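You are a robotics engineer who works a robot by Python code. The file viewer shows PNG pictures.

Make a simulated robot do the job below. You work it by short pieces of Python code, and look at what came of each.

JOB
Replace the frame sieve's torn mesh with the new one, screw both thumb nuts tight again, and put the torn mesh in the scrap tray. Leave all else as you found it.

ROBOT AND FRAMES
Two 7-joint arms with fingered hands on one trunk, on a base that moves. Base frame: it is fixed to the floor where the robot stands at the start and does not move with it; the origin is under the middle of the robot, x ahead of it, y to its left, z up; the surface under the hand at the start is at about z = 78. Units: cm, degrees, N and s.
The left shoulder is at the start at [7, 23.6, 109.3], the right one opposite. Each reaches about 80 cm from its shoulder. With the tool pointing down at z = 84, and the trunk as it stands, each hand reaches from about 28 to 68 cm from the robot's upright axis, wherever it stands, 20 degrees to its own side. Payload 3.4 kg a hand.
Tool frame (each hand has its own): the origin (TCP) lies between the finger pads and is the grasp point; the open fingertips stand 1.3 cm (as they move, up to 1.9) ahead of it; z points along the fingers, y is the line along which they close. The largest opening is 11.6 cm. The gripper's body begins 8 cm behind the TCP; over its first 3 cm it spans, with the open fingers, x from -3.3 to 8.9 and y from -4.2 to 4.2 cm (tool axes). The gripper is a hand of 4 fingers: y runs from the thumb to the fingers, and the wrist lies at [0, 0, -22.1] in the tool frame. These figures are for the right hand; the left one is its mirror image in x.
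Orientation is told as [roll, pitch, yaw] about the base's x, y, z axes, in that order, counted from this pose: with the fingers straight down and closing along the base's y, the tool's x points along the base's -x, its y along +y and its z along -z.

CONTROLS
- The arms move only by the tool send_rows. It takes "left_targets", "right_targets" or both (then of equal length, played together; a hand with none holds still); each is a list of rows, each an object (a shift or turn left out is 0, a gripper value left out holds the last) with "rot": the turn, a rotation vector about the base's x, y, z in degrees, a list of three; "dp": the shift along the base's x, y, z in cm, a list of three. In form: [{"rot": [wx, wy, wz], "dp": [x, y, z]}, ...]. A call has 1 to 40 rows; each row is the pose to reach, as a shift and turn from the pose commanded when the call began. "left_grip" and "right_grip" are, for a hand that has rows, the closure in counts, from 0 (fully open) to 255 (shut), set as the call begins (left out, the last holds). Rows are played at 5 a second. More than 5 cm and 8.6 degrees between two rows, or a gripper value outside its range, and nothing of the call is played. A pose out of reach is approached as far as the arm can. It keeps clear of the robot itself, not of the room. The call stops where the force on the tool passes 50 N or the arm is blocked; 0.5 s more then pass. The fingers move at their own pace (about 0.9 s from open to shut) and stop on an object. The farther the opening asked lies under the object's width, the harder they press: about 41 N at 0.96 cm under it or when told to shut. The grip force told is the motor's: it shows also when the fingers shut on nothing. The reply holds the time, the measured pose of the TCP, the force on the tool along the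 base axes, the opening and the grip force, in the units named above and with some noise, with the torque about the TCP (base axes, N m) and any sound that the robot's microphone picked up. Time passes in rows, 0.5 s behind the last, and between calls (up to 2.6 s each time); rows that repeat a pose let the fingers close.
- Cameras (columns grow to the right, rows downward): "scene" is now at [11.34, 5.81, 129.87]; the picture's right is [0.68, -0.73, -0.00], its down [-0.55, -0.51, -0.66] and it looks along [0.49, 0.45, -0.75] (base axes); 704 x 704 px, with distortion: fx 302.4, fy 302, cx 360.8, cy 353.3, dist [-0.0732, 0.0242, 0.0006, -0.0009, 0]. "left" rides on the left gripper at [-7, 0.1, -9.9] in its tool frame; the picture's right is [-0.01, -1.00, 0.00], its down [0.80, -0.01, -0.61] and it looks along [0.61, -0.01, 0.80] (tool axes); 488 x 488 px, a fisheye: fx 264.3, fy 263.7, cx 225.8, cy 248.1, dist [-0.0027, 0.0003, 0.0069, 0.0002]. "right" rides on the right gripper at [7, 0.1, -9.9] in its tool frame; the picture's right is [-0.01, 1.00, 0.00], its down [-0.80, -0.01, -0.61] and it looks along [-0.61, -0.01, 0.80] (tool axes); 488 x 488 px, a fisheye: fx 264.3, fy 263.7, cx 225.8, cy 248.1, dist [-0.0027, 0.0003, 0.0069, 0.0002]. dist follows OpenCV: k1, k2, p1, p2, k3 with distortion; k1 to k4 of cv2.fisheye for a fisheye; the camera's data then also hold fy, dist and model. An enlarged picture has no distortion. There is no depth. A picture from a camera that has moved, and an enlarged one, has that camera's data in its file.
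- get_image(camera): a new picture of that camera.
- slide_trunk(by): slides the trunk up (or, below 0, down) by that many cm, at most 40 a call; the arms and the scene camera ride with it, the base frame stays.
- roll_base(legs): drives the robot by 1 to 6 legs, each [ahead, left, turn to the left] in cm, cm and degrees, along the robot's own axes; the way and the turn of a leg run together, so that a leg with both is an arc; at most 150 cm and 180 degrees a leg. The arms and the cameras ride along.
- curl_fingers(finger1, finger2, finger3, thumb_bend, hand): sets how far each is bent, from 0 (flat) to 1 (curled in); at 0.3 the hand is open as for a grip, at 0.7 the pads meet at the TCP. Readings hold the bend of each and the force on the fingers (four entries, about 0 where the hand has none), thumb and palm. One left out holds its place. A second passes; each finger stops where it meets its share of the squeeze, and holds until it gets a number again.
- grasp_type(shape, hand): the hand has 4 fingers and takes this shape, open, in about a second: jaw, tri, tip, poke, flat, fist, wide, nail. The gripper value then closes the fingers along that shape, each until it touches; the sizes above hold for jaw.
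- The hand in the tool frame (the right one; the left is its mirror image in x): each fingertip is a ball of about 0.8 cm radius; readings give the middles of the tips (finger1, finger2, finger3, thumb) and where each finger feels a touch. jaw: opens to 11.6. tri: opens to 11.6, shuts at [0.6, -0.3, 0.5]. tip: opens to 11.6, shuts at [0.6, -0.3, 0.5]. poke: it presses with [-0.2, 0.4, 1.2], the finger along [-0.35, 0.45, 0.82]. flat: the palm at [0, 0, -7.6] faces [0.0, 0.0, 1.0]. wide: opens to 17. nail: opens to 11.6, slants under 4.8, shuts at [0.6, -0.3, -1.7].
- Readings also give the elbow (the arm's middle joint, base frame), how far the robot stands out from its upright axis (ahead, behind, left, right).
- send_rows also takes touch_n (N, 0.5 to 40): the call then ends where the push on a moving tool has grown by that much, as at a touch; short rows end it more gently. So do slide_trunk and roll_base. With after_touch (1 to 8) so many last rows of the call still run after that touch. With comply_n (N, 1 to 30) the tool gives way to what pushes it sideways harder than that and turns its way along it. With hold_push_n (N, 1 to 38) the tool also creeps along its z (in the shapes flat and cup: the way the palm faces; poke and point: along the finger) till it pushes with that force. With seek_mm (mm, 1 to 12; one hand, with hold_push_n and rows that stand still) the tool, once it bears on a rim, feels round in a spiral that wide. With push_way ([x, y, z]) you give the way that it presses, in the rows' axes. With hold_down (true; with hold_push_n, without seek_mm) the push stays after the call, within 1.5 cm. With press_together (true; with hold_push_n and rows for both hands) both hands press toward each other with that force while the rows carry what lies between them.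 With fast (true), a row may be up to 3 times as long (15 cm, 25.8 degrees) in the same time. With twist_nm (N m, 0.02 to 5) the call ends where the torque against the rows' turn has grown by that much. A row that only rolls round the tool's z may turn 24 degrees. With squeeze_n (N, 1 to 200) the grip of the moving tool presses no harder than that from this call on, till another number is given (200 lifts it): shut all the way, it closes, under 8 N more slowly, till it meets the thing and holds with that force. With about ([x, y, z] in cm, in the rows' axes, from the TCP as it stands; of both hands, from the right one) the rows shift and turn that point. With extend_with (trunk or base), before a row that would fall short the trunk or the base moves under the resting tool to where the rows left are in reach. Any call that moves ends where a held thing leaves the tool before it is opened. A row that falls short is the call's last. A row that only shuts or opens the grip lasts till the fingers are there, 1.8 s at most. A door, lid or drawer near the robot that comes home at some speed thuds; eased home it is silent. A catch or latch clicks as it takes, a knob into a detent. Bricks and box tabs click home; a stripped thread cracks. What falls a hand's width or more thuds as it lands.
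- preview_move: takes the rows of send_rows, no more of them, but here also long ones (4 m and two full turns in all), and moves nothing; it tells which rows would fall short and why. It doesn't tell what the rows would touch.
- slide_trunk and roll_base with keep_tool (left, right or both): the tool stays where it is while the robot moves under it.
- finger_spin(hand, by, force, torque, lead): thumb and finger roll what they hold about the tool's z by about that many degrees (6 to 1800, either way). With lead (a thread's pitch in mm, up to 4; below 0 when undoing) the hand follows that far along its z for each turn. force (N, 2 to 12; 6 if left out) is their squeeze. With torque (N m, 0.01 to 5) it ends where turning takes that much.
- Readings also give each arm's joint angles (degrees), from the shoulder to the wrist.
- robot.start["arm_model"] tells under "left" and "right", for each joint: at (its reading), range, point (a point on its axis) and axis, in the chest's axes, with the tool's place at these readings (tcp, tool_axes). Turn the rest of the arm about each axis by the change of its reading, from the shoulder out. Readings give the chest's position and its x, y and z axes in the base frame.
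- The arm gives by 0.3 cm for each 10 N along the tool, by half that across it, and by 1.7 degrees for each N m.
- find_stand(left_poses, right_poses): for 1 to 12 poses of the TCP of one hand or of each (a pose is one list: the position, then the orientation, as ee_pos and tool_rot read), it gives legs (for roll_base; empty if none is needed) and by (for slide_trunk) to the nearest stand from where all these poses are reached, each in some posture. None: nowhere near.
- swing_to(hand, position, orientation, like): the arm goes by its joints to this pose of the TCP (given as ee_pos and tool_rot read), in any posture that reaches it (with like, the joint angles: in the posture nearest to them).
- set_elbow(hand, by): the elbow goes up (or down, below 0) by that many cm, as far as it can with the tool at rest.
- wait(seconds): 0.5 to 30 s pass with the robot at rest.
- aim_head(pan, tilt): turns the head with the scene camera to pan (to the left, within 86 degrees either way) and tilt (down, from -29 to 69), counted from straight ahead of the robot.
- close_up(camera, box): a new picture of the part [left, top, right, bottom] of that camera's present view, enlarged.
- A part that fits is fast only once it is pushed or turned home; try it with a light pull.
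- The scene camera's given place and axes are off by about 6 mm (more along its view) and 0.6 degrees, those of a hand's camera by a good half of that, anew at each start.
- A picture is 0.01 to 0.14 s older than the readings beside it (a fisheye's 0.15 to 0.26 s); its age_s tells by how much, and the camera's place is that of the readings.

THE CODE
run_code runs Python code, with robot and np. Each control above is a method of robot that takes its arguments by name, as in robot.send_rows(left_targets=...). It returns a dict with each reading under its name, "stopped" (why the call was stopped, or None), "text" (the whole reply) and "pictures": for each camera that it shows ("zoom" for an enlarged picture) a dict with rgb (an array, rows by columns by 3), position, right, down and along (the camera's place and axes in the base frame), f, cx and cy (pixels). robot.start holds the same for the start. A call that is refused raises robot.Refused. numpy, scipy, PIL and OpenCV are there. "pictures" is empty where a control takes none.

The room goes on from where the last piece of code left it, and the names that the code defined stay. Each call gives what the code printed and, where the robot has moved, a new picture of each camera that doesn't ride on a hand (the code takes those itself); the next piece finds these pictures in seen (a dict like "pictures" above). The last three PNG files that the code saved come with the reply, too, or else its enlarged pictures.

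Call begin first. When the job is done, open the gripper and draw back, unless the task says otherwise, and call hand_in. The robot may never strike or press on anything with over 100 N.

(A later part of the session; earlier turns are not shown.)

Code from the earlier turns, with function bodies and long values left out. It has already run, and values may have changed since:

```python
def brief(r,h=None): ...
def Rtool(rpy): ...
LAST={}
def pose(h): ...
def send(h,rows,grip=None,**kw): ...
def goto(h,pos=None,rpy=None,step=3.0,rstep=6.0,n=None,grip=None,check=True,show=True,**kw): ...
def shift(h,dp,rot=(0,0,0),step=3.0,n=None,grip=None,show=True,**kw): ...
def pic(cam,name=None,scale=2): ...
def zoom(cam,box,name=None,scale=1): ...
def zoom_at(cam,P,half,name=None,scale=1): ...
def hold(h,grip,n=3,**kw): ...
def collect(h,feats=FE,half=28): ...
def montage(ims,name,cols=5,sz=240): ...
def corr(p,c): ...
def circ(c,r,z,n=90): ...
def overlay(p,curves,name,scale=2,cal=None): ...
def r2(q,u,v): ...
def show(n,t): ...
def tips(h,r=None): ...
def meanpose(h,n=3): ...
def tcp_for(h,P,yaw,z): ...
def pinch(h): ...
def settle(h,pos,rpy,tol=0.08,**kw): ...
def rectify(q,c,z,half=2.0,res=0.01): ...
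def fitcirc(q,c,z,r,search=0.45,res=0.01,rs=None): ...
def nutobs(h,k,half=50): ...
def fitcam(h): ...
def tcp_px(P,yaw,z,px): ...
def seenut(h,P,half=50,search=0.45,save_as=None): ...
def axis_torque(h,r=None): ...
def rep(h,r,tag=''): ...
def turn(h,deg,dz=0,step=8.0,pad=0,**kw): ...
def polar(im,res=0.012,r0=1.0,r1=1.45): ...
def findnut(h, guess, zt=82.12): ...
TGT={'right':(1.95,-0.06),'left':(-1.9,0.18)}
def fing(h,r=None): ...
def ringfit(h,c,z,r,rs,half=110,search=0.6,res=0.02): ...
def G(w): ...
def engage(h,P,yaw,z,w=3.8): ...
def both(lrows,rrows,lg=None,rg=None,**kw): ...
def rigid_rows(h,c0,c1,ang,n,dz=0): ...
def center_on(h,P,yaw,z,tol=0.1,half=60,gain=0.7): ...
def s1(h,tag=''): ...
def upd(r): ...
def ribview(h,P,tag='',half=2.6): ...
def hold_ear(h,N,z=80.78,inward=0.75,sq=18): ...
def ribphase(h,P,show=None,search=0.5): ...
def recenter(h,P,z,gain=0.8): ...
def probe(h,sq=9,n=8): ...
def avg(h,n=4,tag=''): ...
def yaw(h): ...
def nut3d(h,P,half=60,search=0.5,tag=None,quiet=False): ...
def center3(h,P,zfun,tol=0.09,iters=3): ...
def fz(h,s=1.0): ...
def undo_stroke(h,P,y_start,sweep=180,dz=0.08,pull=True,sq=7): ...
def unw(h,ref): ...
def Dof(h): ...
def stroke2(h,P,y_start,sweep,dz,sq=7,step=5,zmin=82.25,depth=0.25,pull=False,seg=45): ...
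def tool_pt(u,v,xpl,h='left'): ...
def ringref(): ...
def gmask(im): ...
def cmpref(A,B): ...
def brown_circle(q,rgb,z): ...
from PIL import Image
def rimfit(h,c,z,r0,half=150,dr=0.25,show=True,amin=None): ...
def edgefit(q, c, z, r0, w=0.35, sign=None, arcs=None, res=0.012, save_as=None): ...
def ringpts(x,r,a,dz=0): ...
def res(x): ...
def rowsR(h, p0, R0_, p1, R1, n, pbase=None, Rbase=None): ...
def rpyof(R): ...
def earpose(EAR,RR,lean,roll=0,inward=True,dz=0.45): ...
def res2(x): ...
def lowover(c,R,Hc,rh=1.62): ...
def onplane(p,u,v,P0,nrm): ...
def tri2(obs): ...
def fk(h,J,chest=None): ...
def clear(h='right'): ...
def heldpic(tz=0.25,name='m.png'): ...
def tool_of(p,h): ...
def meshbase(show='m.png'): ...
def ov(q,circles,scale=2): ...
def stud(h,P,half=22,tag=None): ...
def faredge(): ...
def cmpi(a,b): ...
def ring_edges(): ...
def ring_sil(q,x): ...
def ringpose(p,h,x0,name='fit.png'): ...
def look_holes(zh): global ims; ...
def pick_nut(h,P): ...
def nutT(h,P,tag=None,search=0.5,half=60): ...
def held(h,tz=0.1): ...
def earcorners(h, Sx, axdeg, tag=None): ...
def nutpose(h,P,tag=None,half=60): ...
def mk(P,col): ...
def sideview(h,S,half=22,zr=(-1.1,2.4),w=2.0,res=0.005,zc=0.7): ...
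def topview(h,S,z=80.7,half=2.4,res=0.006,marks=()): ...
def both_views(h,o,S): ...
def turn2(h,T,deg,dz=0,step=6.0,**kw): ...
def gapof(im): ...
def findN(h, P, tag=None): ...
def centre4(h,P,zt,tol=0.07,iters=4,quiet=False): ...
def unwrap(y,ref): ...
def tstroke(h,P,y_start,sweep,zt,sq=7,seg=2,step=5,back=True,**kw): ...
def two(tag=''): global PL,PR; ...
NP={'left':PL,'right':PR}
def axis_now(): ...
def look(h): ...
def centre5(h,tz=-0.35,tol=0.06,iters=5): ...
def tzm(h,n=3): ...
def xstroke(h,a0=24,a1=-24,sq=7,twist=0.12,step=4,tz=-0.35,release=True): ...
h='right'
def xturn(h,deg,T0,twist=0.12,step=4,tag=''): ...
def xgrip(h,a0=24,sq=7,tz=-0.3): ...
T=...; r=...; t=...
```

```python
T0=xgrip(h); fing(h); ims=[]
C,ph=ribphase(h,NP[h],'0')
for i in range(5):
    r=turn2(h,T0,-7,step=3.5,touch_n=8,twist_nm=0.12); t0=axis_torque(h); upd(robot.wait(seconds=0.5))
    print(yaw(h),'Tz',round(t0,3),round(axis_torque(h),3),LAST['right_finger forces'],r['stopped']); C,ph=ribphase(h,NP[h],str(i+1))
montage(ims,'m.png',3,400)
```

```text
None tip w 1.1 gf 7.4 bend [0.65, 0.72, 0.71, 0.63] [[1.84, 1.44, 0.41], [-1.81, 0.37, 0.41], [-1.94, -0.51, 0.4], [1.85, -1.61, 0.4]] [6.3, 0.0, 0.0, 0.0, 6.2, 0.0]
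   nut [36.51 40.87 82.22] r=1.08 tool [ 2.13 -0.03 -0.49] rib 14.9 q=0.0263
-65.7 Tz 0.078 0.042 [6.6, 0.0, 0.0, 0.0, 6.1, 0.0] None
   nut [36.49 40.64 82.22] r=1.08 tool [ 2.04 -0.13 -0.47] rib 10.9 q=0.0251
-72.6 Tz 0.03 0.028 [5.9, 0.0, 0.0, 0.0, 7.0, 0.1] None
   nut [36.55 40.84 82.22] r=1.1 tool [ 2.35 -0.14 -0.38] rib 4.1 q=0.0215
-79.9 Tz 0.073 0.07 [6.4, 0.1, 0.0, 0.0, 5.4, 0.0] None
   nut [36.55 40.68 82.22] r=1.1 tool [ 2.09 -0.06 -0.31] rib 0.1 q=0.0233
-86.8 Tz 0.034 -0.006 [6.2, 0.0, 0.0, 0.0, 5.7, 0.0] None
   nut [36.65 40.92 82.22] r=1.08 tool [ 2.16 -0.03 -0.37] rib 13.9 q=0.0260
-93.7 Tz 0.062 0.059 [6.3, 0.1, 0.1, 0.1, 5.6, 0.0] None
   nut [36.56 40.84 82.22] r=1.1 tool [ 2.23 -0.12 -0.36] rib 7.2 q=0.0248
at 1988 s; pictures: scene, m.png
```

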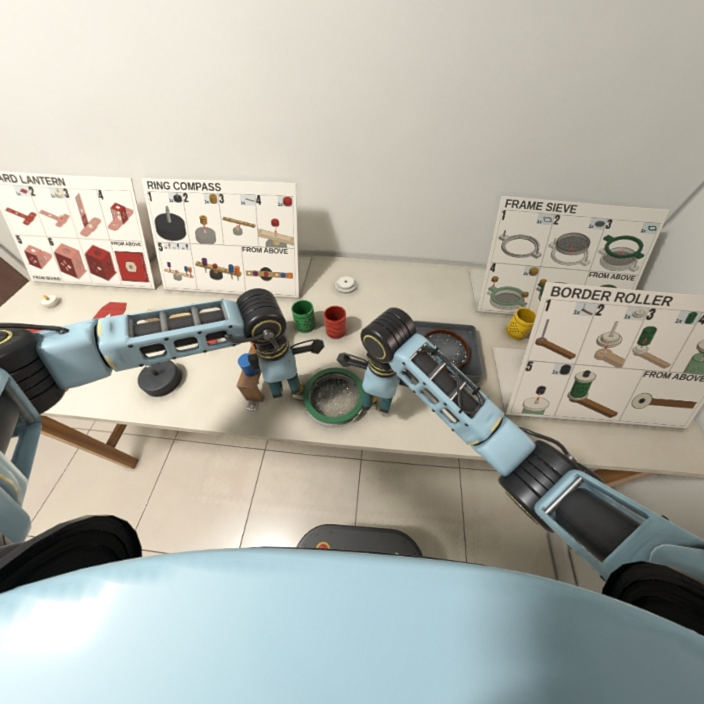

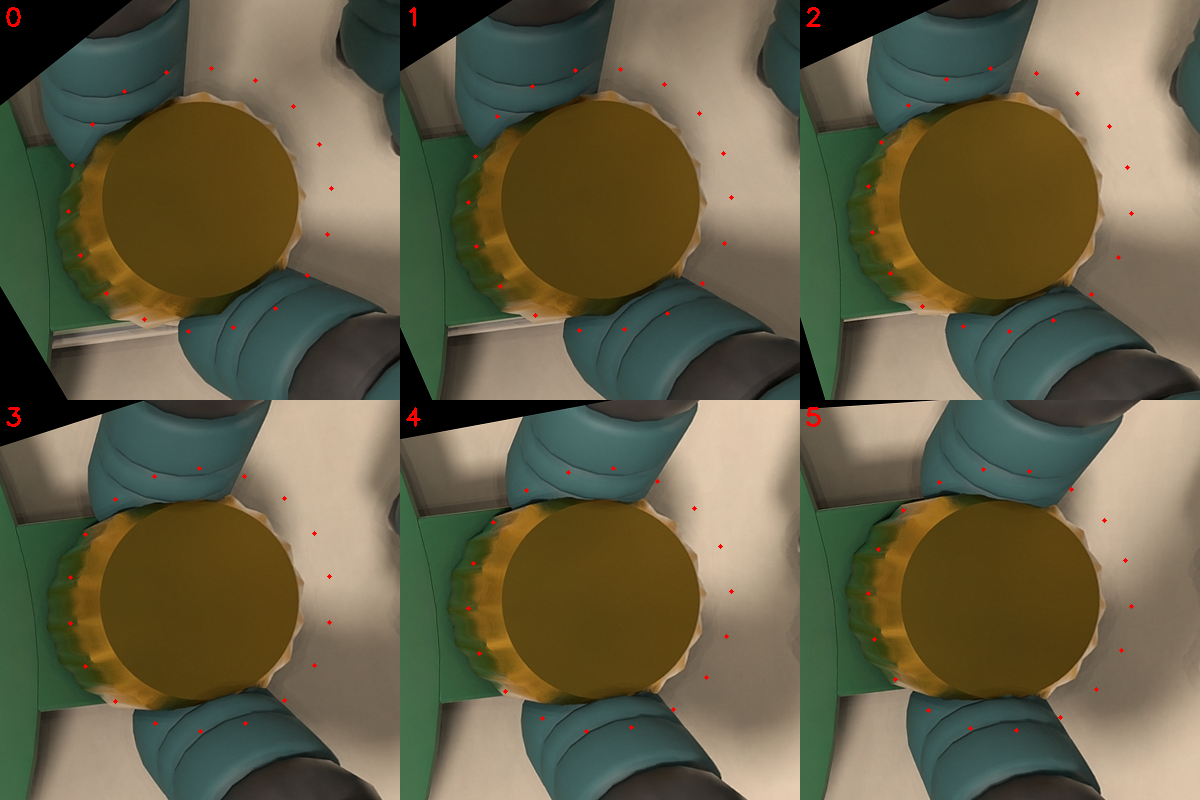

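```python
hold(h,G(3.4),3)
for k in range(3):
    T0=xgrip(h,sq=8)
    if T0 is None: break
    C,p0=ribphase(h,NP[h]); r,t,T=xturn(h,-24,T0); C,p1=ribphase(h,NP[h])
    if r['stopped'] or t>0.08: print(r['text'][:300]); break
    r,t,T=xturn(h,-24,T); C,p2=ribphase(h,NP[h]); print('   lag',((p1-p0+24+10)%20-10).round(1),((p2-p1+24+10)%20-10).round(1))
    if r['stopped'] or t>0.08: print(r['text'][:300]); break
    hold(h,G(3.4),3)
zoom_at(h,NP[h],110,'z.png'); fing(h)
```

```text
nut [36.38 40.71 82.22] r=1.1 tool [ 2.09 -0.1  -0.38] rib 7.1 q=0.0250
right -58.9->-82.7 Tz 0.037 D 1.61 ff 6.0,6.3 F [-0.3 -0.5 -0.5] tool [ 2.06 -0.02 -0.37]->[ 2.04 -0.03 -0.35] nut [36.39 40.86 82.09] | holder F [-0.39, -0.02, 11.23]  
   nut [36.38 40.93 82.22] r=1.08 tool [ 2.32 -0.09 -0.43] rib 7.6 q=0.0283
right -82.7->-107.0 Tz 0.050 D 1.61 ff 7.5,2.8 F [-0.4 -0.4 -2.5] tool [ 2.04 -0.03 -0.35]->[ 2.27  0.03 -0.21] nut [36.54 40.79 82.  ] | holder F [-1.08, -0.69, 12.09]  
   nut [36.57 41.23 82.22] r=1.08 tool [ 2.64 -0.   -0.33] rib 19.6 q=0.0321
   lag 4.5 -3.9
   nut [36.58 41.19 82.22] r=1.08 tool [ 2.13  0.07 -0.51] rib 0.5 q=0.0243
right -59.3->-83.3 Tz 0.042 D 1.64 ff 1.5,1.2 F [-1.2 -0.1 -3.2] tool [ 2.03  0.03 -0.36]->[ 2.14  0.16 -0.25] nut [36.66 41.23 82.05] | holder F [-0.56, 0.14, 12.31]  
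   nut [36.66 41.34 82.22] r=1.08 tool [ 2.22  0.04 -0.28] rib 15.8 q=0.0272
right -83.3->-97.6 Tz -0.010 D 0.91 ff 0.0,0.0 F [-0.9 -0.2 -1. ] tool [ 2.14  0.16 -0.25]->[ 3.82  0.13 -0.18] nut [36.72 42.98 82.14] | holder F [-0.05, 0.44, 11.49] stopped in row 6 (right hand): the force on the tool changed by as much as was asked; the commanded  
   nut [36.72 43.   82.22] r=1.1 tool [ 3.87  0.   -0.32] rib 11.9 q=0.0658
   lag -0.7 0.1
clock: 2015.7
left_ee_pos: [33.59, 58.71, 82.15]
left_tool_rot: [-0.4, 0.4, -60.2]
left_ft_force: [0.3, -1.3, 4.1]
left_still pressing with: 12
left_wrist_torque: [-0.1, -0.02, -0.04]
left_width: 0.0
left_finger_force: 3.7
left_shape: tip
left_bend: [0.72, 0.72, 0.71, 0.7]
left_finger forces: [0.0, 
None tip w 0.0 gf 0.0 bend [0.69, 0.71, 0.7, 0.71] [[1.93, 0.99, 0.36], [-1.81, 0.63, 0.52], [-1.94, -0.65, 0.46], [1.95, -0.83, 0.46]] [0.0, 0.0, 0.1, 0.1, 0.0, 0.1]
at 2017 s; pictures: scene, z.png
```

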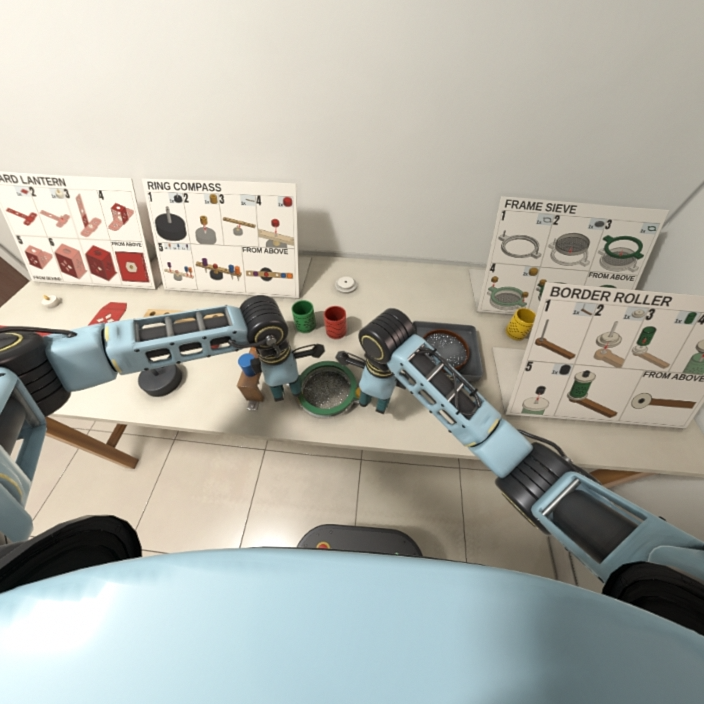

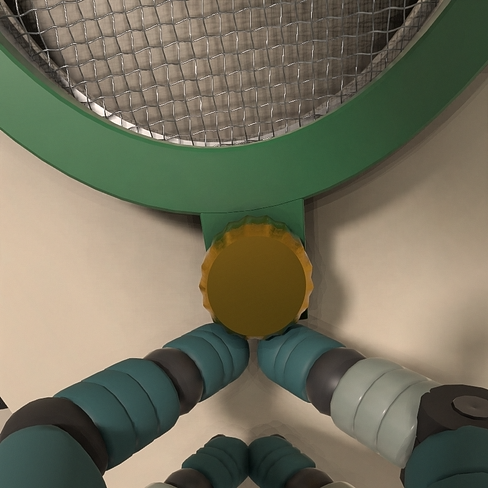

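```python
brief(LAST,'left'); fing('left'); print(LAST.get('left_touch')); brief(LAST,'right')
pic('left','l.png'); zoom('scene',[220,290,420,490],'z.png')
```

```text
stopped=None t=2016.8
left: pos=[33.69, 58.72, 82.12] rot=[-0.1, 0.1, -60.1] F=[-0.6, 1.5, 14.1] T=[-0.24, -0.17, -0.02] w=0.0 gf=4.0 ff=[0.0, 0.1, 0.0, 0.0, 0.1, 0.0] J=[64.7, 48.0, -90.1, 104.2, -111.3, 76.3, -101.5]
None tip w 0.0 gf 4.0 bend [0.71, 0.71, 0.71, 0.7] [[-1.82, 0.59, 0.38], [1.94, 0.47, 0.42], [1.91, -0.66, 0.43], [-1.91, -0.45, 0.35]] [0.0, 0.1, 0.0, 0.0, 0.1, 0.0]
None
stopped=None t=2016.8
right: pos=[36.2, 39.17, 81.86] rot=[-0.7, 0.6, -97.6] F=[0.0, -0.8, 2.5] T=[0.05, 0.02, -0.01] w=0.0 gf=0.0 ff=[0.0, 0.0, 0.1, 0.1, 0.0, 0.1] J=[29.2, 4.8, -48.2, 90.1, 26.1, -105.5, 68.6]
at 2017 s; pictures: l.png, z.png
```

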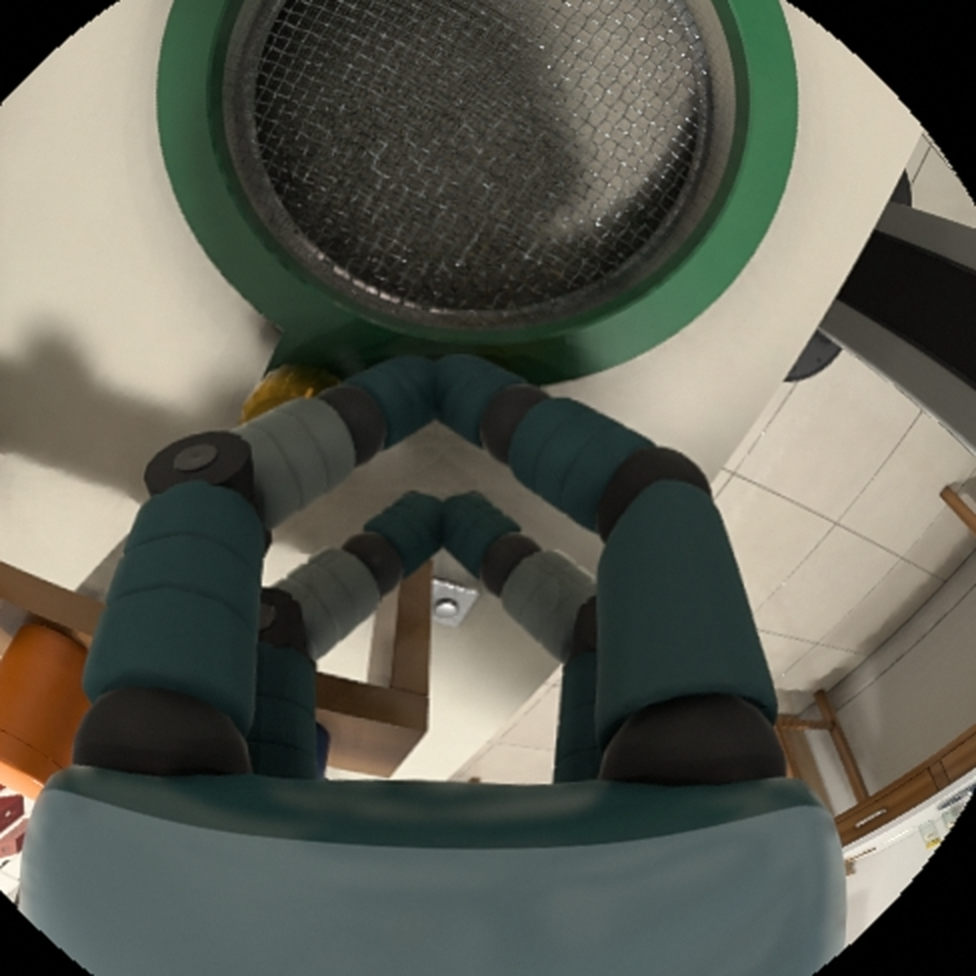

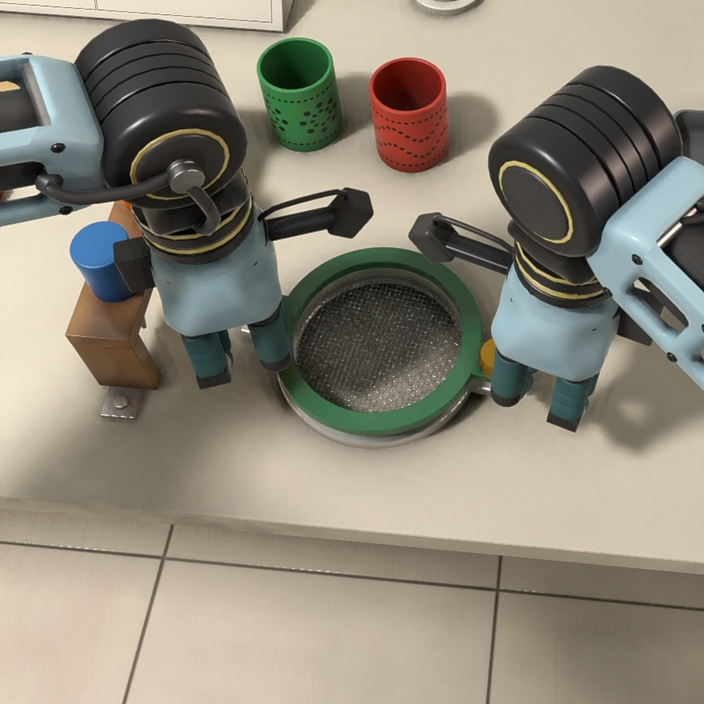

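```python
shift('right',[0,-0.3,3],step=0.6,touch_n=8)
shift('left',[0,0,8],step=0.8,touch_n=20)
shift('left',[-3,-1,4],step=1.0,touch_n=8,grip=G(3.3))
h='right'; NP['right']=np.array([36.72,43.0,82.2])
goto(h,[36.72+1.9,43.0,85.5],[0,0,-45],step=1,rstep=7,grip=G(3.3),touch_n=6)
goto(h,[36.72+0.0,43.0,85.5],[0,0,0],step=1,rstep=7,touch_n=6)
upd(robot.wait(seconds=0.6))
p=pic('right'); x,R=ringpose(p,'right',np.array([36.9,51.2,80.7,0,0,np.radians(89)]),name='fit.png'); CR,TR=look(h); print(CR.round(2),TR.round(2))
```

```text
stopped=None t=2018.7
right: pos=[36.24, 38.86, 84.62] rot=[-0.7, 0.5, -97.6] F=[-0.1, 0.4, -0.9] T=[0.02, 0.02, 0.04] w=0.0 gf=8.0 ff=[0.1, 0.1, 0.1, 0.0, 0.0, 0.1] J=[30.5, 4.8, -46.7, 93.7, 27.2, -110.2, 69.2]
stopped=None t=2022.5
left: pos=[33.57, 58.76, 89.61] rot=[-0.3, 0.6, -60.1] F=[0.4, 0.1, -0.1] T=[-0.05, 0.0, -0.02] w=0.0 gf=4.3 ff=[0.1, 0.0, 0.0, 0.0, 0.1, 0.1] J=[71.2, 51.2, -85.3, 111.4, -104.5, 85.6, -99.9]
stopped=None t=2025.0
left: pos=[30.64, 57.74, 93.85] rot=[-0.3, 0.6, -60.1] F=[0.4, -0.9, -0.7] T=[0.01, -0.01, -0.04] w=3.07 gf=0.0 ff=[0.0, 0.0, 0.0, 0.0, 0.1, 0.0] J=[73.9, 54.8, -82.5, 120.8, -100.8, 90.3, -94.8]
stopped=None t=2028.0
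right: pos=[38.49, 42.94, 85.6] rot=[0.2, -0.3, -45.1] F=[0.2, 0.0, 0.4] T=[0.0, 0.03, 0.0] w=3.2 gf=0.1 ff=[0.0, 0.1, 0.0, 0.0, 0.0, 0.0] J=[43.7, 2.5, -56.7, 81.9, 37.4, -104.1, 22.9]
stopped=None t=2030.0
right: pos=[36.72, 43.09, 85.52] rot=[-0.1, 0.1, 0.1] F=[0.3, -0.1, 0.1] T=[0.02, 0.01, 0.0] w=3.2 gf=0.1 ff=[0.1, 0.1, 0.0, 0.0, 0.0, 0.0] J=[47.7, 6.1, -64.4, 85.3, 45.3, -101.4, -15.4]
ring [37.2  50.83 80.87] rpy [-0.5 -0.6 90.1] normal [-0.009 -0.01   1.   ] n 240 err 0.31
[37.24 42.72 82.15] [-0.51 -0.15  3.36]
at 2031 s; pictures: scene, fit.png
```

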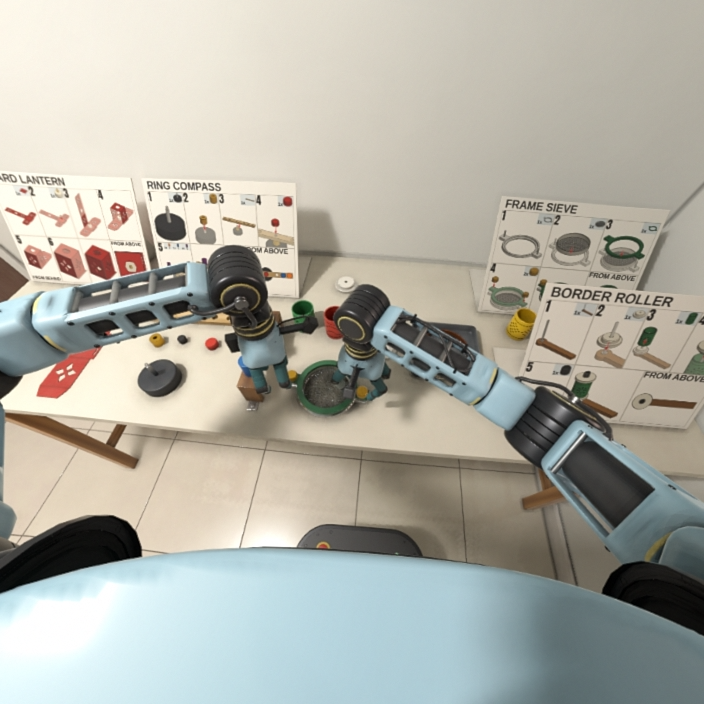

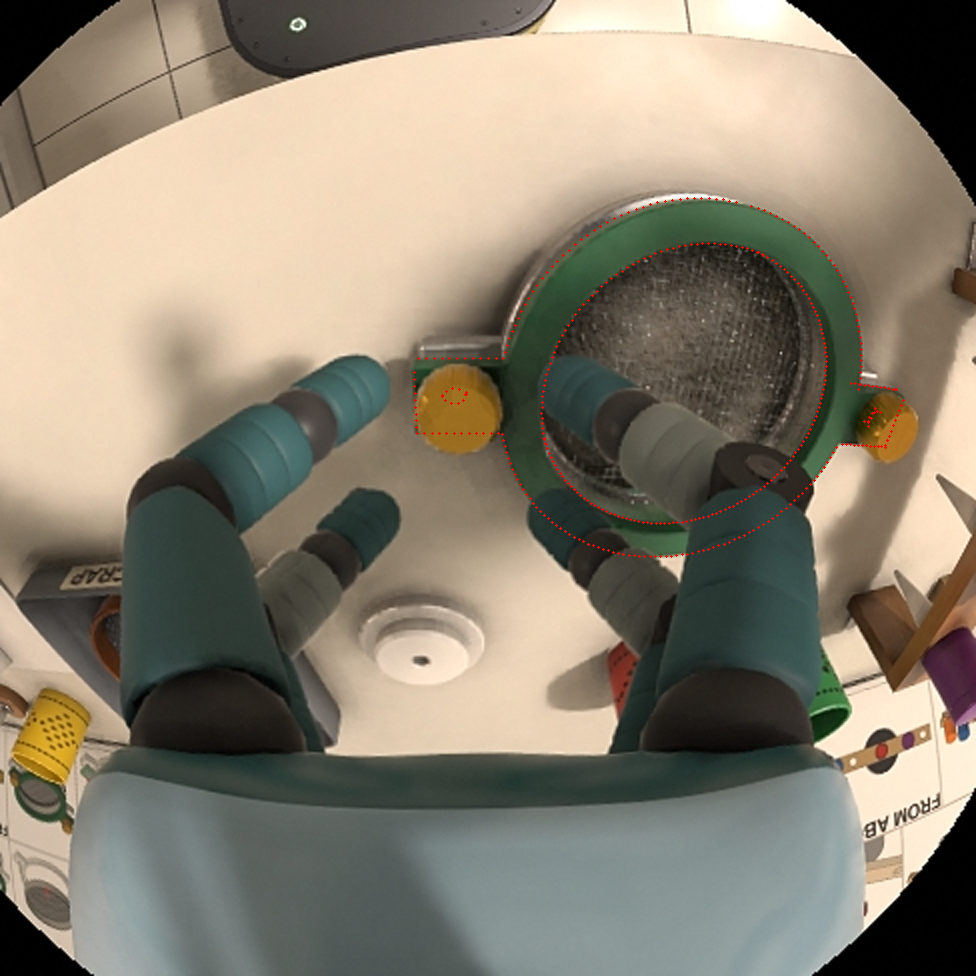

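```python
Z0=[dict(dp=[0,0,0],rot=[0,0,0])]
h='right'
goto(h,[37.24,42.53,83.0],[0,0,0],step=0.8,touch_n=4)
r=shift(h,[0,0,-1.2],n=8,touch_n=3); fing(h); print(r.get(h+'_touch'))
r=send(h,Z0*8,hold_push_n=10); brief(r,h); fing(h); print(r.get(h+'_touch'))
c0=np.array([37.2,50.9]); c1=np.array([36.24,47.3])
r=send(h,rigid_rows(h,c0,c0+(c1-c0)*0.5,10,10),hold_push_n=10); brief(r,h); fing(h)
upd(robot.wait(seconds=0.5))
p=pic('right'); x,R=ringpose(p,'right',np.array([*(c0+(c1-c0)*0.5),80.7,0,0,np.radians(99)]),name='fit.png')
```

```text
stopped=None t=2032.1
right: pos=[37.24, 42.44, 82.98] rot=[-0.1, 0.1, 0.1] F=[0.2, 0.0, 0.6] T=[0.0, 0.02, 0.02] w=3.2 gf=0.1 ff=[0.1, 0.1, 0.1, 0.0, 0.0, 0.1] J=[46.2, 6.7, -65.4, 82.6, 44.1, -97.8, -17.3]
stopped=stopped in row 8 (right hand): the force on the tool changed by as much as was asked; the commanded pose now lies on the row's line, as far along as the tool got t=2034.5
right: pos=[37.21, 42.47, 82.16] rot=[0.0, 0.1, 0.1] F=[-0.2, 0.4, -0.8] T=[-0.03, 0.01, -0.01] w=3.23 gf=0.1 ff=[0.1, 0.1, 0.0, 0.0, 0.0, 0.0] J=[45.6, 6.9, -65.8, 81.9, 43.7, -96.6, -17.6]
stopped in row 8 (right hand): the force on the tool changed by as much as was asked; the commanded pose now lies on the row's line, as far along as the tool got tip w 3.23 gf 0.1 bend [0.59, 0.58, 0.59, 0.59] [[1.83, 2.38, 0.49], [-1.93, 2.46, 0.47], [-1.88, -2.36, 0.45], [1.97, -2.4, 0.51]] [0.1, 0.1, 0.0, 0.0, 0.0, 0.0]
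None
stopped=None t=2036.5
right: pos=[37.32, 42.38, 82.31] rot=[0.5, -0.2, 0.3] F=[-0.4, -1.3, 9.4] T=[0.24, -0.01, 0.07] w=3.25 gf=0.1 ff=[3.9, 6.3, 0.1, 0.0, 0.0, 0.0] J=[45.5, 7.0, -65.7, 81.8, 43.6, -96.0, -17.9]
None tip w 3.25 gf 0.1 bend [0.59, 0.59, 0.59, 0.59] [[1.84, 2.41, 0.42], [-1.9, 2.4, 0.49], [-1.88, -2.36, 0.45], [1.97, -2.4, 0.51]] [3.9, 6.3, 0.1, 0.0, 0.0, 0.0]
[[1.91, 2.61, 1.29], [-1.82, 2.56, 1.35], None, None]
stopped=None t=2039.0
right: pos=[38.25, 40.8, 81.74] rot=[0.0, 0.2, 10.0] F=[-1.0, 0.4, 2.4] T=[0.04, -0.02, -0.02] w=3.2 gf=0.0 ff=[1.5, 1.7, 0.0, 0.1, 0.1, 0.1] J=[46.5, 10.1, -66.7, 82.7, 45.7, -95.0, -28.5]
None tip w 3.2 gf 0.0 bend [0.59, 0.6, 0.59, 0.59] [[1.9, 2.42, 0.46], [-1.83, 2.28, 0.41], [-1.88, -2.36, 0.45], [1.97, -2.4, 0.51]] [1.5, 1.7, 0.0, 0.1, 0.1, 0.1]
ring [36.61 49.4  80.55] rpy [-5.6 -7.7 97.4] normal [-0.079 -0.144  0.986] n 99 err 0.38
at 2040 s; pictures: scene, fit.png
```

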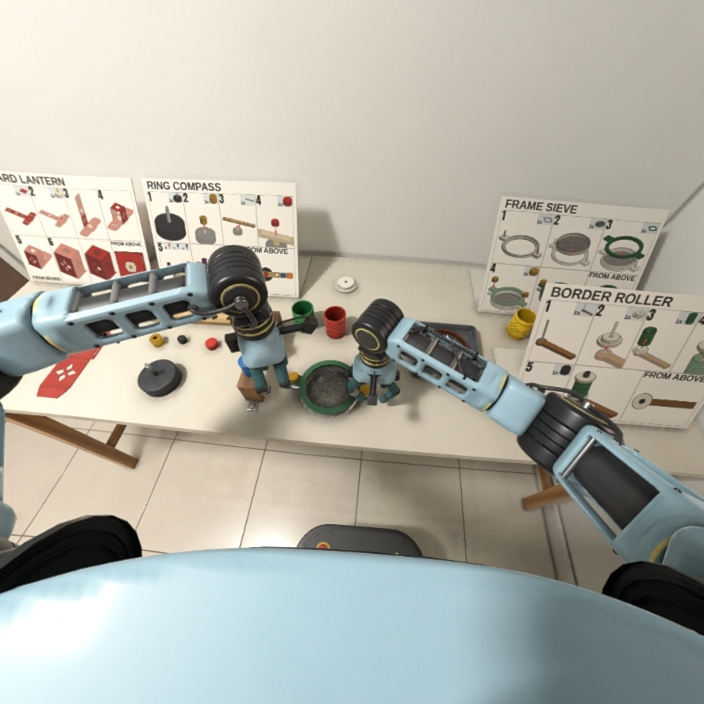

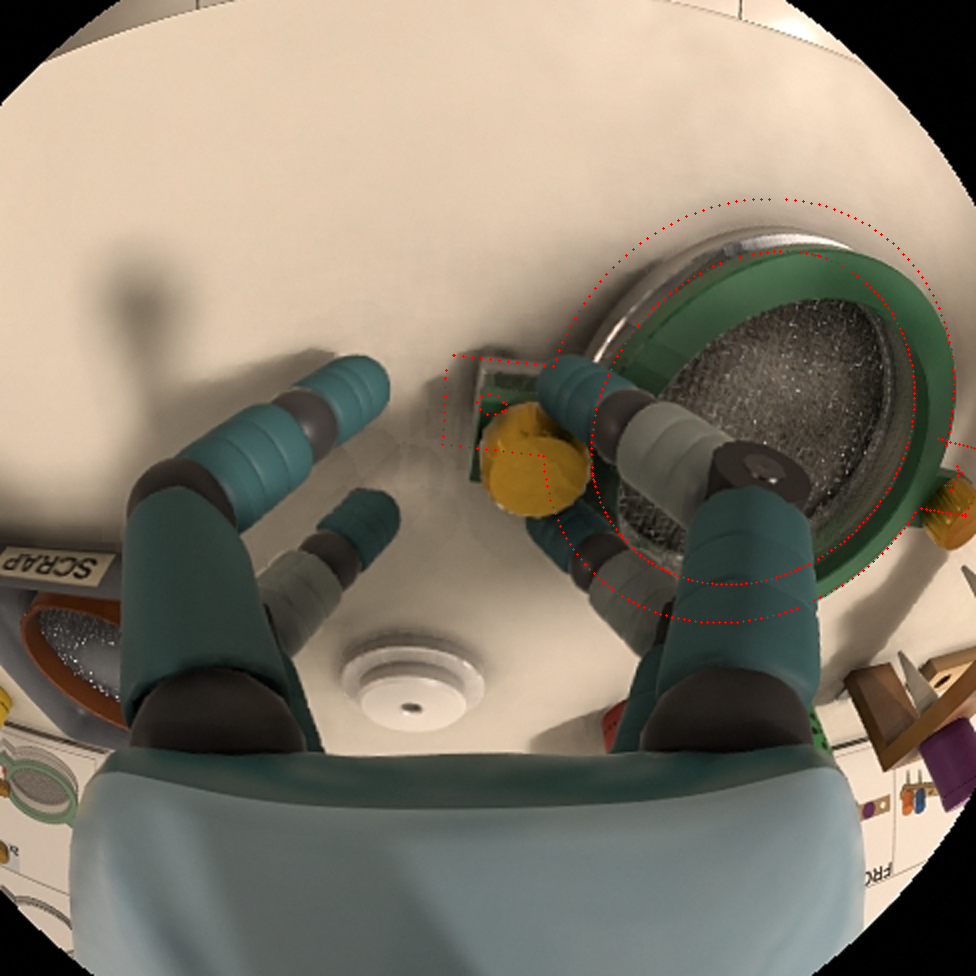

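```python
h='right'
shift(h,[0,0,3.8],step=0.6,touch_n=15)
upd(robot.wait(seconds=0.5)); NP[h]=np.array([38.2,42.3,82.2]); C,T=look(h); print(C.round(2),T.round(2))
turn2(h,T,-95,step=7.5,touch_n=6)
C,T=centre5(h,tz=3.2,tol=0.2); print(C.round(2),T.round(2)); brief(LAST,h)
pl=pic('left'); x,R=ringpose(pl,'left',np.array([37.7,50.6,80.7,0,0,np.radians(93)]),name='fit.png')
a=topview(h,C,80.7,3.2,0.008,[(C,(0,0,255))]); Image.fromarray(a).save('t.png')
```

```text
stopped=None t=2041.5
right: pos=[38.29, 40.79, 85.59] rot=[0.0, 0.1, 10.1] F=[0.3, -0.6, 0.2] T=[0.02, -0.01, -0.02] w=3.26 gf=0.0 ff=[0.0, 0.0, 0.0, 0.1, 0.1, 0.0] J=[48.8, 10.4, -64.5, 86.7, 47.9, -100.3, -27.0]
[37.9  42.34 82.26] [0.16 1.6  3.38]
[37.9  42.51 81.96] [ 2.02 -0.02  3.16]
stopped=None t=2049.0
right: pos=[38.06, 40.4, 85.26] rot=[0.2, 0.0, -84.8] F=[0.1, 0.2, -1.1] T=[0.0, -0.04, 0.03] w=3.28 gf=0.1 ff=[0.0, 0.0, 0.1, 0.0, 0.0, 0.0] J=[34.7, 2.3, -47.7, 88.0, 27.8, -109.0, 56.2]
ring [37.49 50.57 80.8 ] rpy [ 1.7  0.4 92.8] normal [0.03  0.008 1.   ] n 208 err 0.17
at 2049 s; pictures: scene, fit.png, t.png
```

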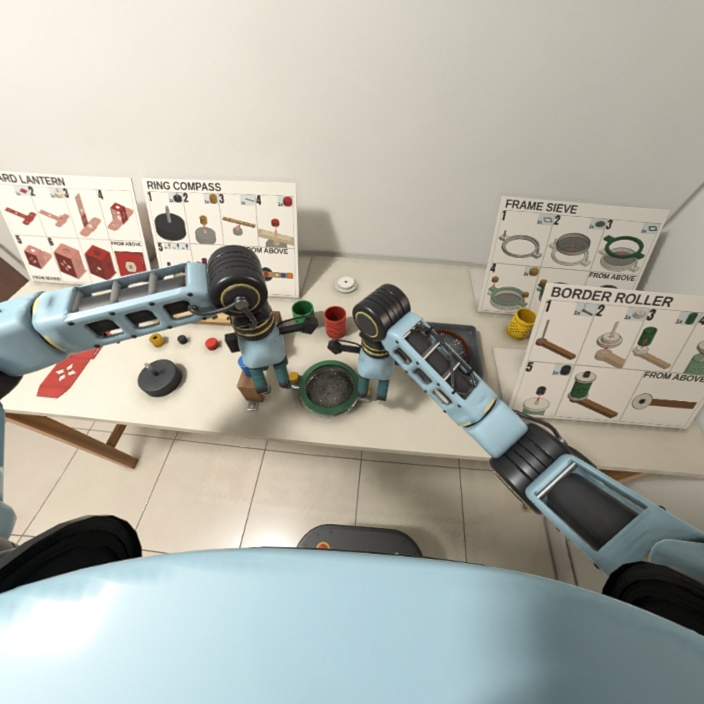

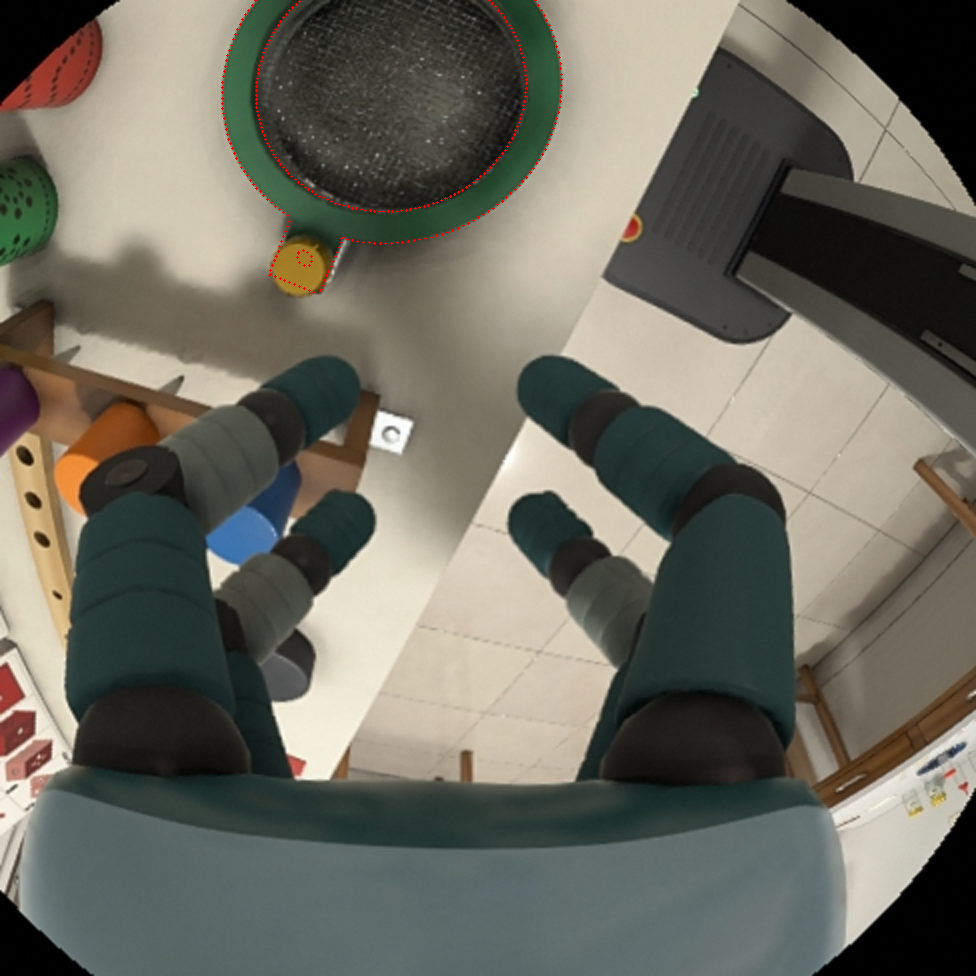

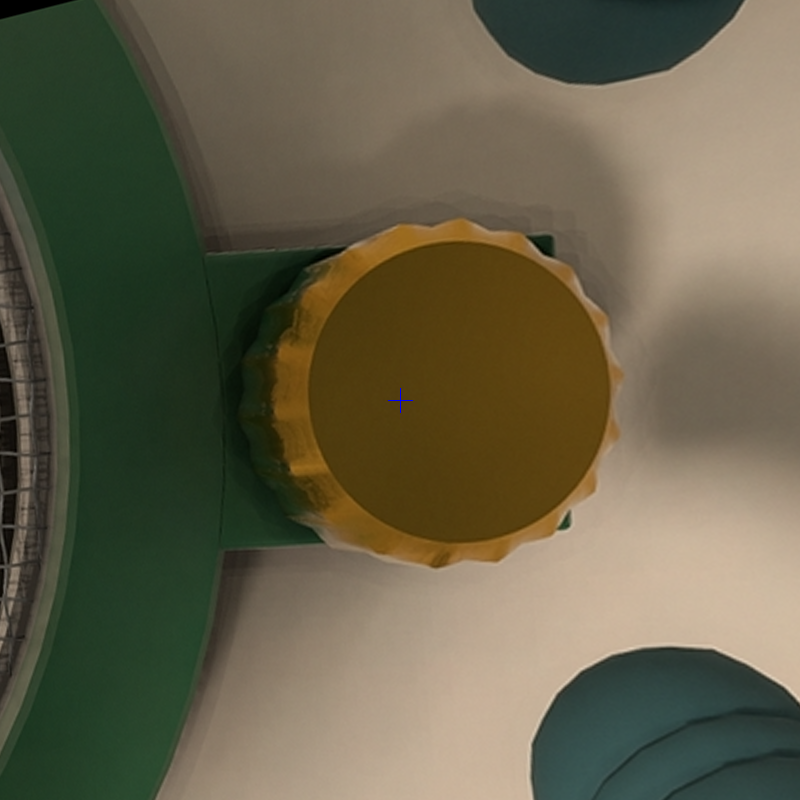

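```python
def centreT(h,tgt,tol=0.08,iters=5,touch=5):
    for k in range(iters):
        upd(robot.wait(seconds=0.5)); C,T=look(h); e=T-np.array(tgt)
        if np.hypot(*e[:2])<tol and abs(e[2])<0.1: break
        if k<iters-1:
            r=shift(h,(pose(h)[1]@e)*(0.92 if np.linalg.norm(e)>0.25 else 0.65),step=0.45,show=False,touch_n=touch)
            if r['stopped']: print('touch',pose(h)[0],r[h+'_ft_force'],r[h+'_finger forces']); break
    return C,T
h='right'; NP[h][2]=82.15
turn2(h,T,-2.4); hold(h,G(3.8),2)
C,T=centreT(h,[2.3,-0.04,1.2],tol=0.12); C,T=centreT(h,[2.3,-0.04,-1.28]); print(C.round(2),T.round(2)); brief(LAST,h)
hold(h,255,7,squeeze_n=12); fing(h); print(LAST[h+'_touch']); brief(LAST,h); C,T=look(h); print(C.round(2),T.round(2))
zoom_at(h,NP[h],110,'z.png')
```

```text
[37.87 42.41 82.07] [ 2.27 -0.08 -1.3 ]
stopped=None t=2059.4
right: pos=[38.02, 40.22, 80.82] rot=[0.2, 0.0, -87.3] F=[-0.5, -0.2, 0.6] T=[0.02, -0.02, 0.01] w=3.81 gf=0.1 ff=[0.0, 0.0, 0.1, 0.0, 0.0, 0.0] J=[32.5, 3.2, -49.8, 83.2, 26.6, -101.9, 57.5]
None tip w 1.15 gf 11.3 bend [0.67, 0.71, 0.73, 0.64] [[1.88, 1.34, 0.32], [-1.88, 0.65, 0.43], [-1.9, -0.13, 0.36], [1.94, -1.37, 0.27]] [9.5, 0.0, 0.0, 0.0, 1.3, 0.0]
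[[1.9, 1.16, 0.31], None, None, [1.97, -1.17, 0.31]]
stopped=None t=2061.7
right: pos=[38.11, 40.2, 80.84] rot=[0.2, 0.1, -87.2] F=[-0.3, -1.3, 0.4] T=[-0.11, -0.05, 0.01] w=1.15 gf=11.3 ff=[9.5, 0.0, 0.0, 0.0, 1.3, 0.0] J=[32.4, 3.3, -49.7, 83.4, 26.6, -101.8, 57.4]
[37.92 42.58 82.12] [ 2.45 -0.06 -1.25]
at 2062 s; pictures: scene, z.png
```

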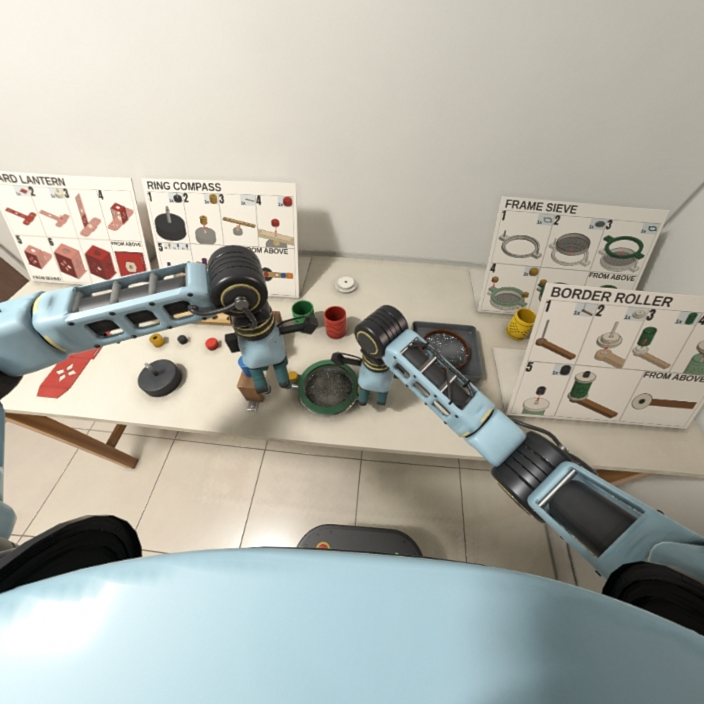

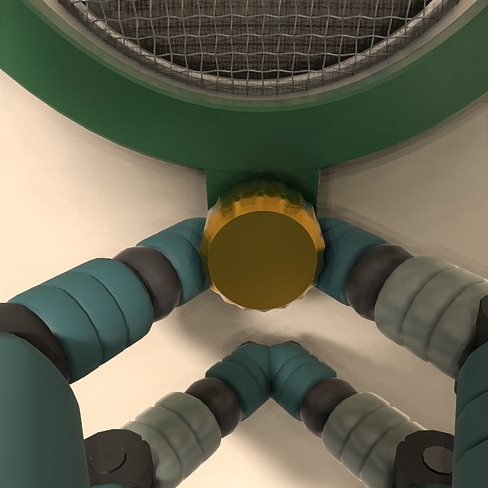

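```python
h='right'
P0=NP[h].copy(); P1=np.array([39.6,38.8,82.15])
r=send(h,rigid_rows(h,P0,P1,6,14),touch_n=8); brief(r,h); fing(h)
upd(robot.wait(seconds=0.5)); NP[h]=P1.copy(); C,T=look(h); print(C.round(2),T.round(2))
pl=pic('left'); x,R=ringpose(pl,'left',np.array([38.4,47,80.7,0,0,np.radians(98)]),name='fit.png')
zoom_at(h,NP[h],110,'z.png')
```

```text
stopped=stopped in row 14 (right hand): the held thing left the tool; the commanded pose is now the measured one t=2065.5
right: pos=[40.09, 36.32, 80.95] rot=[-0.2, -0.1, -81.3] F=[0.2, 0.2, -0.2] T=[0.0, 0.02, 0.01] w=0.03 gf=0.1 ff=[0.0, 0.1, 0.0, 0.0, 0.0, 0.0] J=[32.8, 9.2, -47.8, 85.9, 30.1, -101.8, 48.7]
stopped in row 14 (right hand): the held thing left the tool; the commanded pose is now the measured one tip w 0.03 gf 0.1 bend [0.69, 0.71, 0.71, 0.69] [[1.9, 0.88, 0.49], [-1.87, 0.62, 0.46], [-1.92, -0.52, 0.43], [1.94, -0.91, 0.48]] [0.0, 0.1, 0.0, 0.0, 0.0, 0.0]
[39.44 40.51 82.19] [ 4.2   0.07 -1.17]
ring [38.46 47.85 80.96] rpy [  7.7 -29.3  98.9] normal [ 0.207 -0.459  0.864] n 110 err 0.59
at 2066 s; pictures: scene, fit.png, z.png
```

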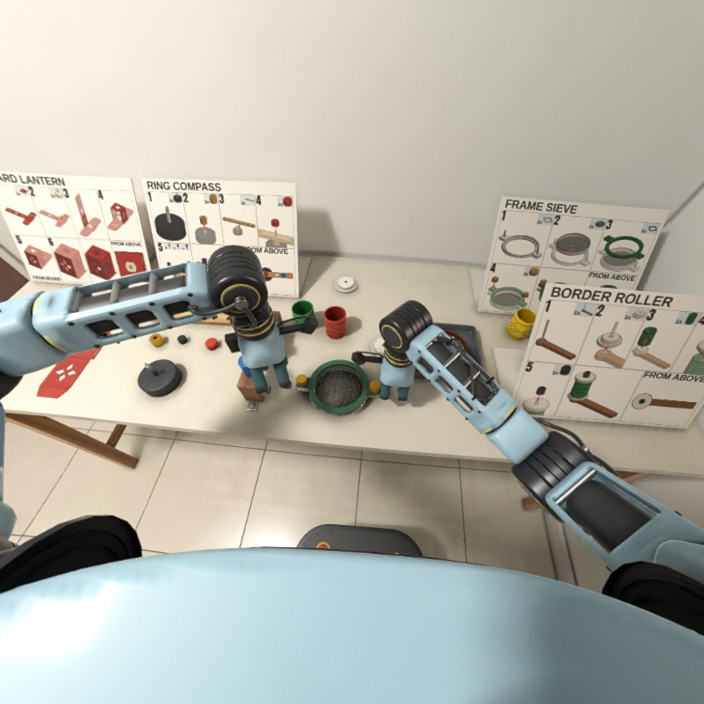

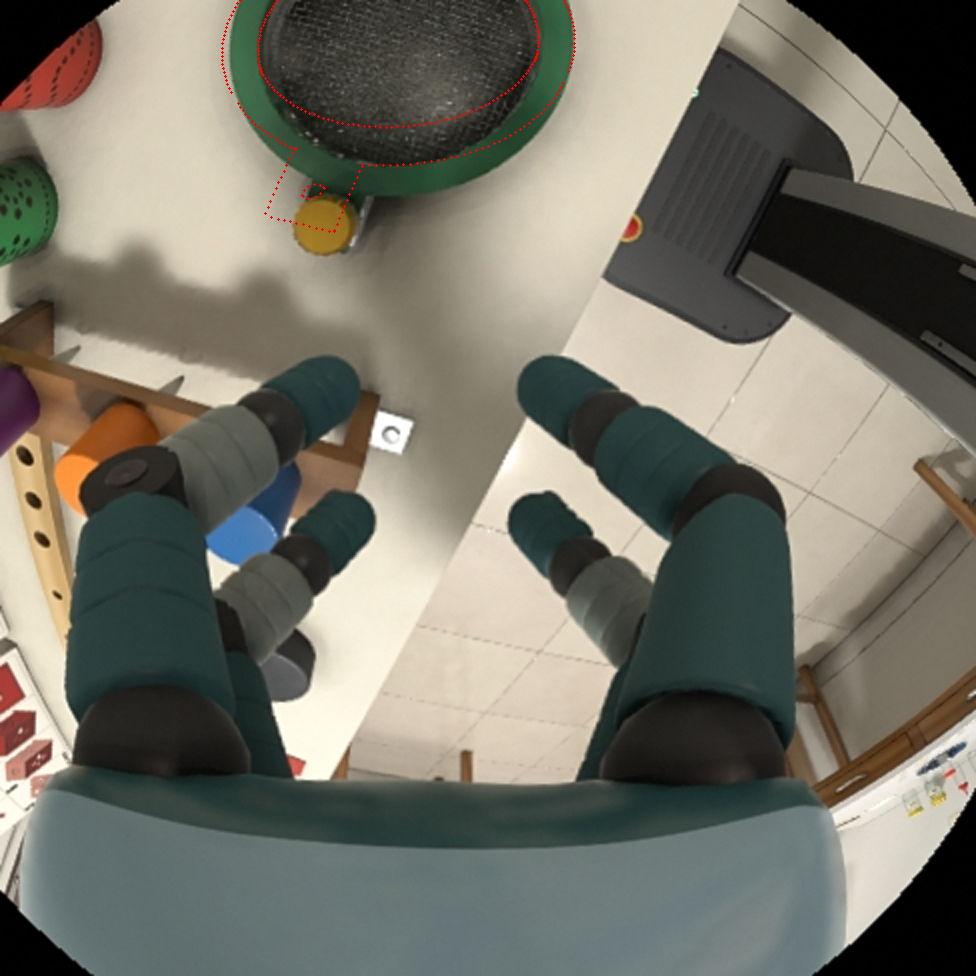

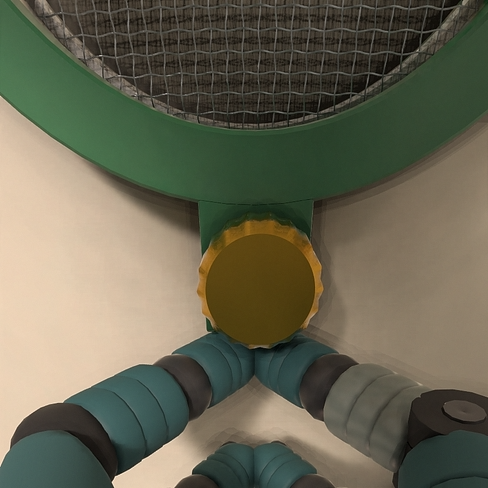

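```python
h='right'
shift(h,[0.1,-0.5,0],n=2,show=False); shift(h,[0,0,11],step=1.5,touch_n=6,grip=G(1.0),squeeze_n=7,show=False)
shift(h,[-3,-1,0],rot=[0,0,141],n=18,touch_n=8)
NP['right']=np.array([39.44,40.5,82.15]); NP['left']=np.array([36.6,56.8,82.15])
d=np.array([np.cos(np.radians(60)),np.sin(np.radians(60)),0]); RVr=Rtool([0,-70,60])
camp=NP['right']-18*d; camp[2]=81.8; PVr=camp-RVr@np.array([7,0.1,-9.9]); print(PVr.round(1),(PVr+RVr@np.array([0,0,-22.1])).round(1))
p0,R0_=pose(h)
rows=rowsR(h,p0,R0_,PVr+[0,0,8],RVr,8)+rowsR(h,PVr+[0,0,8],RVr,PVr,RVr,3,p0,R0_)
print(robot.preview_move(right_targets=rows)['text']); clear()
```

```text
stopped=None t=2075.9
right: pos=[36.97, 34.93, 91.99] rot=[-0.1, -0.1, 59.6] F=[-0.7, 0.2, 0.0] T=[0.01, 0.01, -0.01] w=0.92 gf=0.0 ff=[0.0, 0.1, 0.0, 0.0, 0.1, 0.1] J=[65.8, 27.7, -76.4, 104.9, 69.5, -96.9, -66.1]
[36.4 35.  85. ] [26.  17.  92.6]
every row is in reach
right fingertips at the last pose, as now bent (base frame): [[35.3, 35.4, 83.0], [36.0, 36.6, 86.5], [38.2, 35.3, 86.5], [37.6, 34.1, 83.0]]
elbow [ 30.8   4.9 111.5] axis-to-board-top: upper 27.2 fore 24.7
at 2076 s; pictures: scene
```

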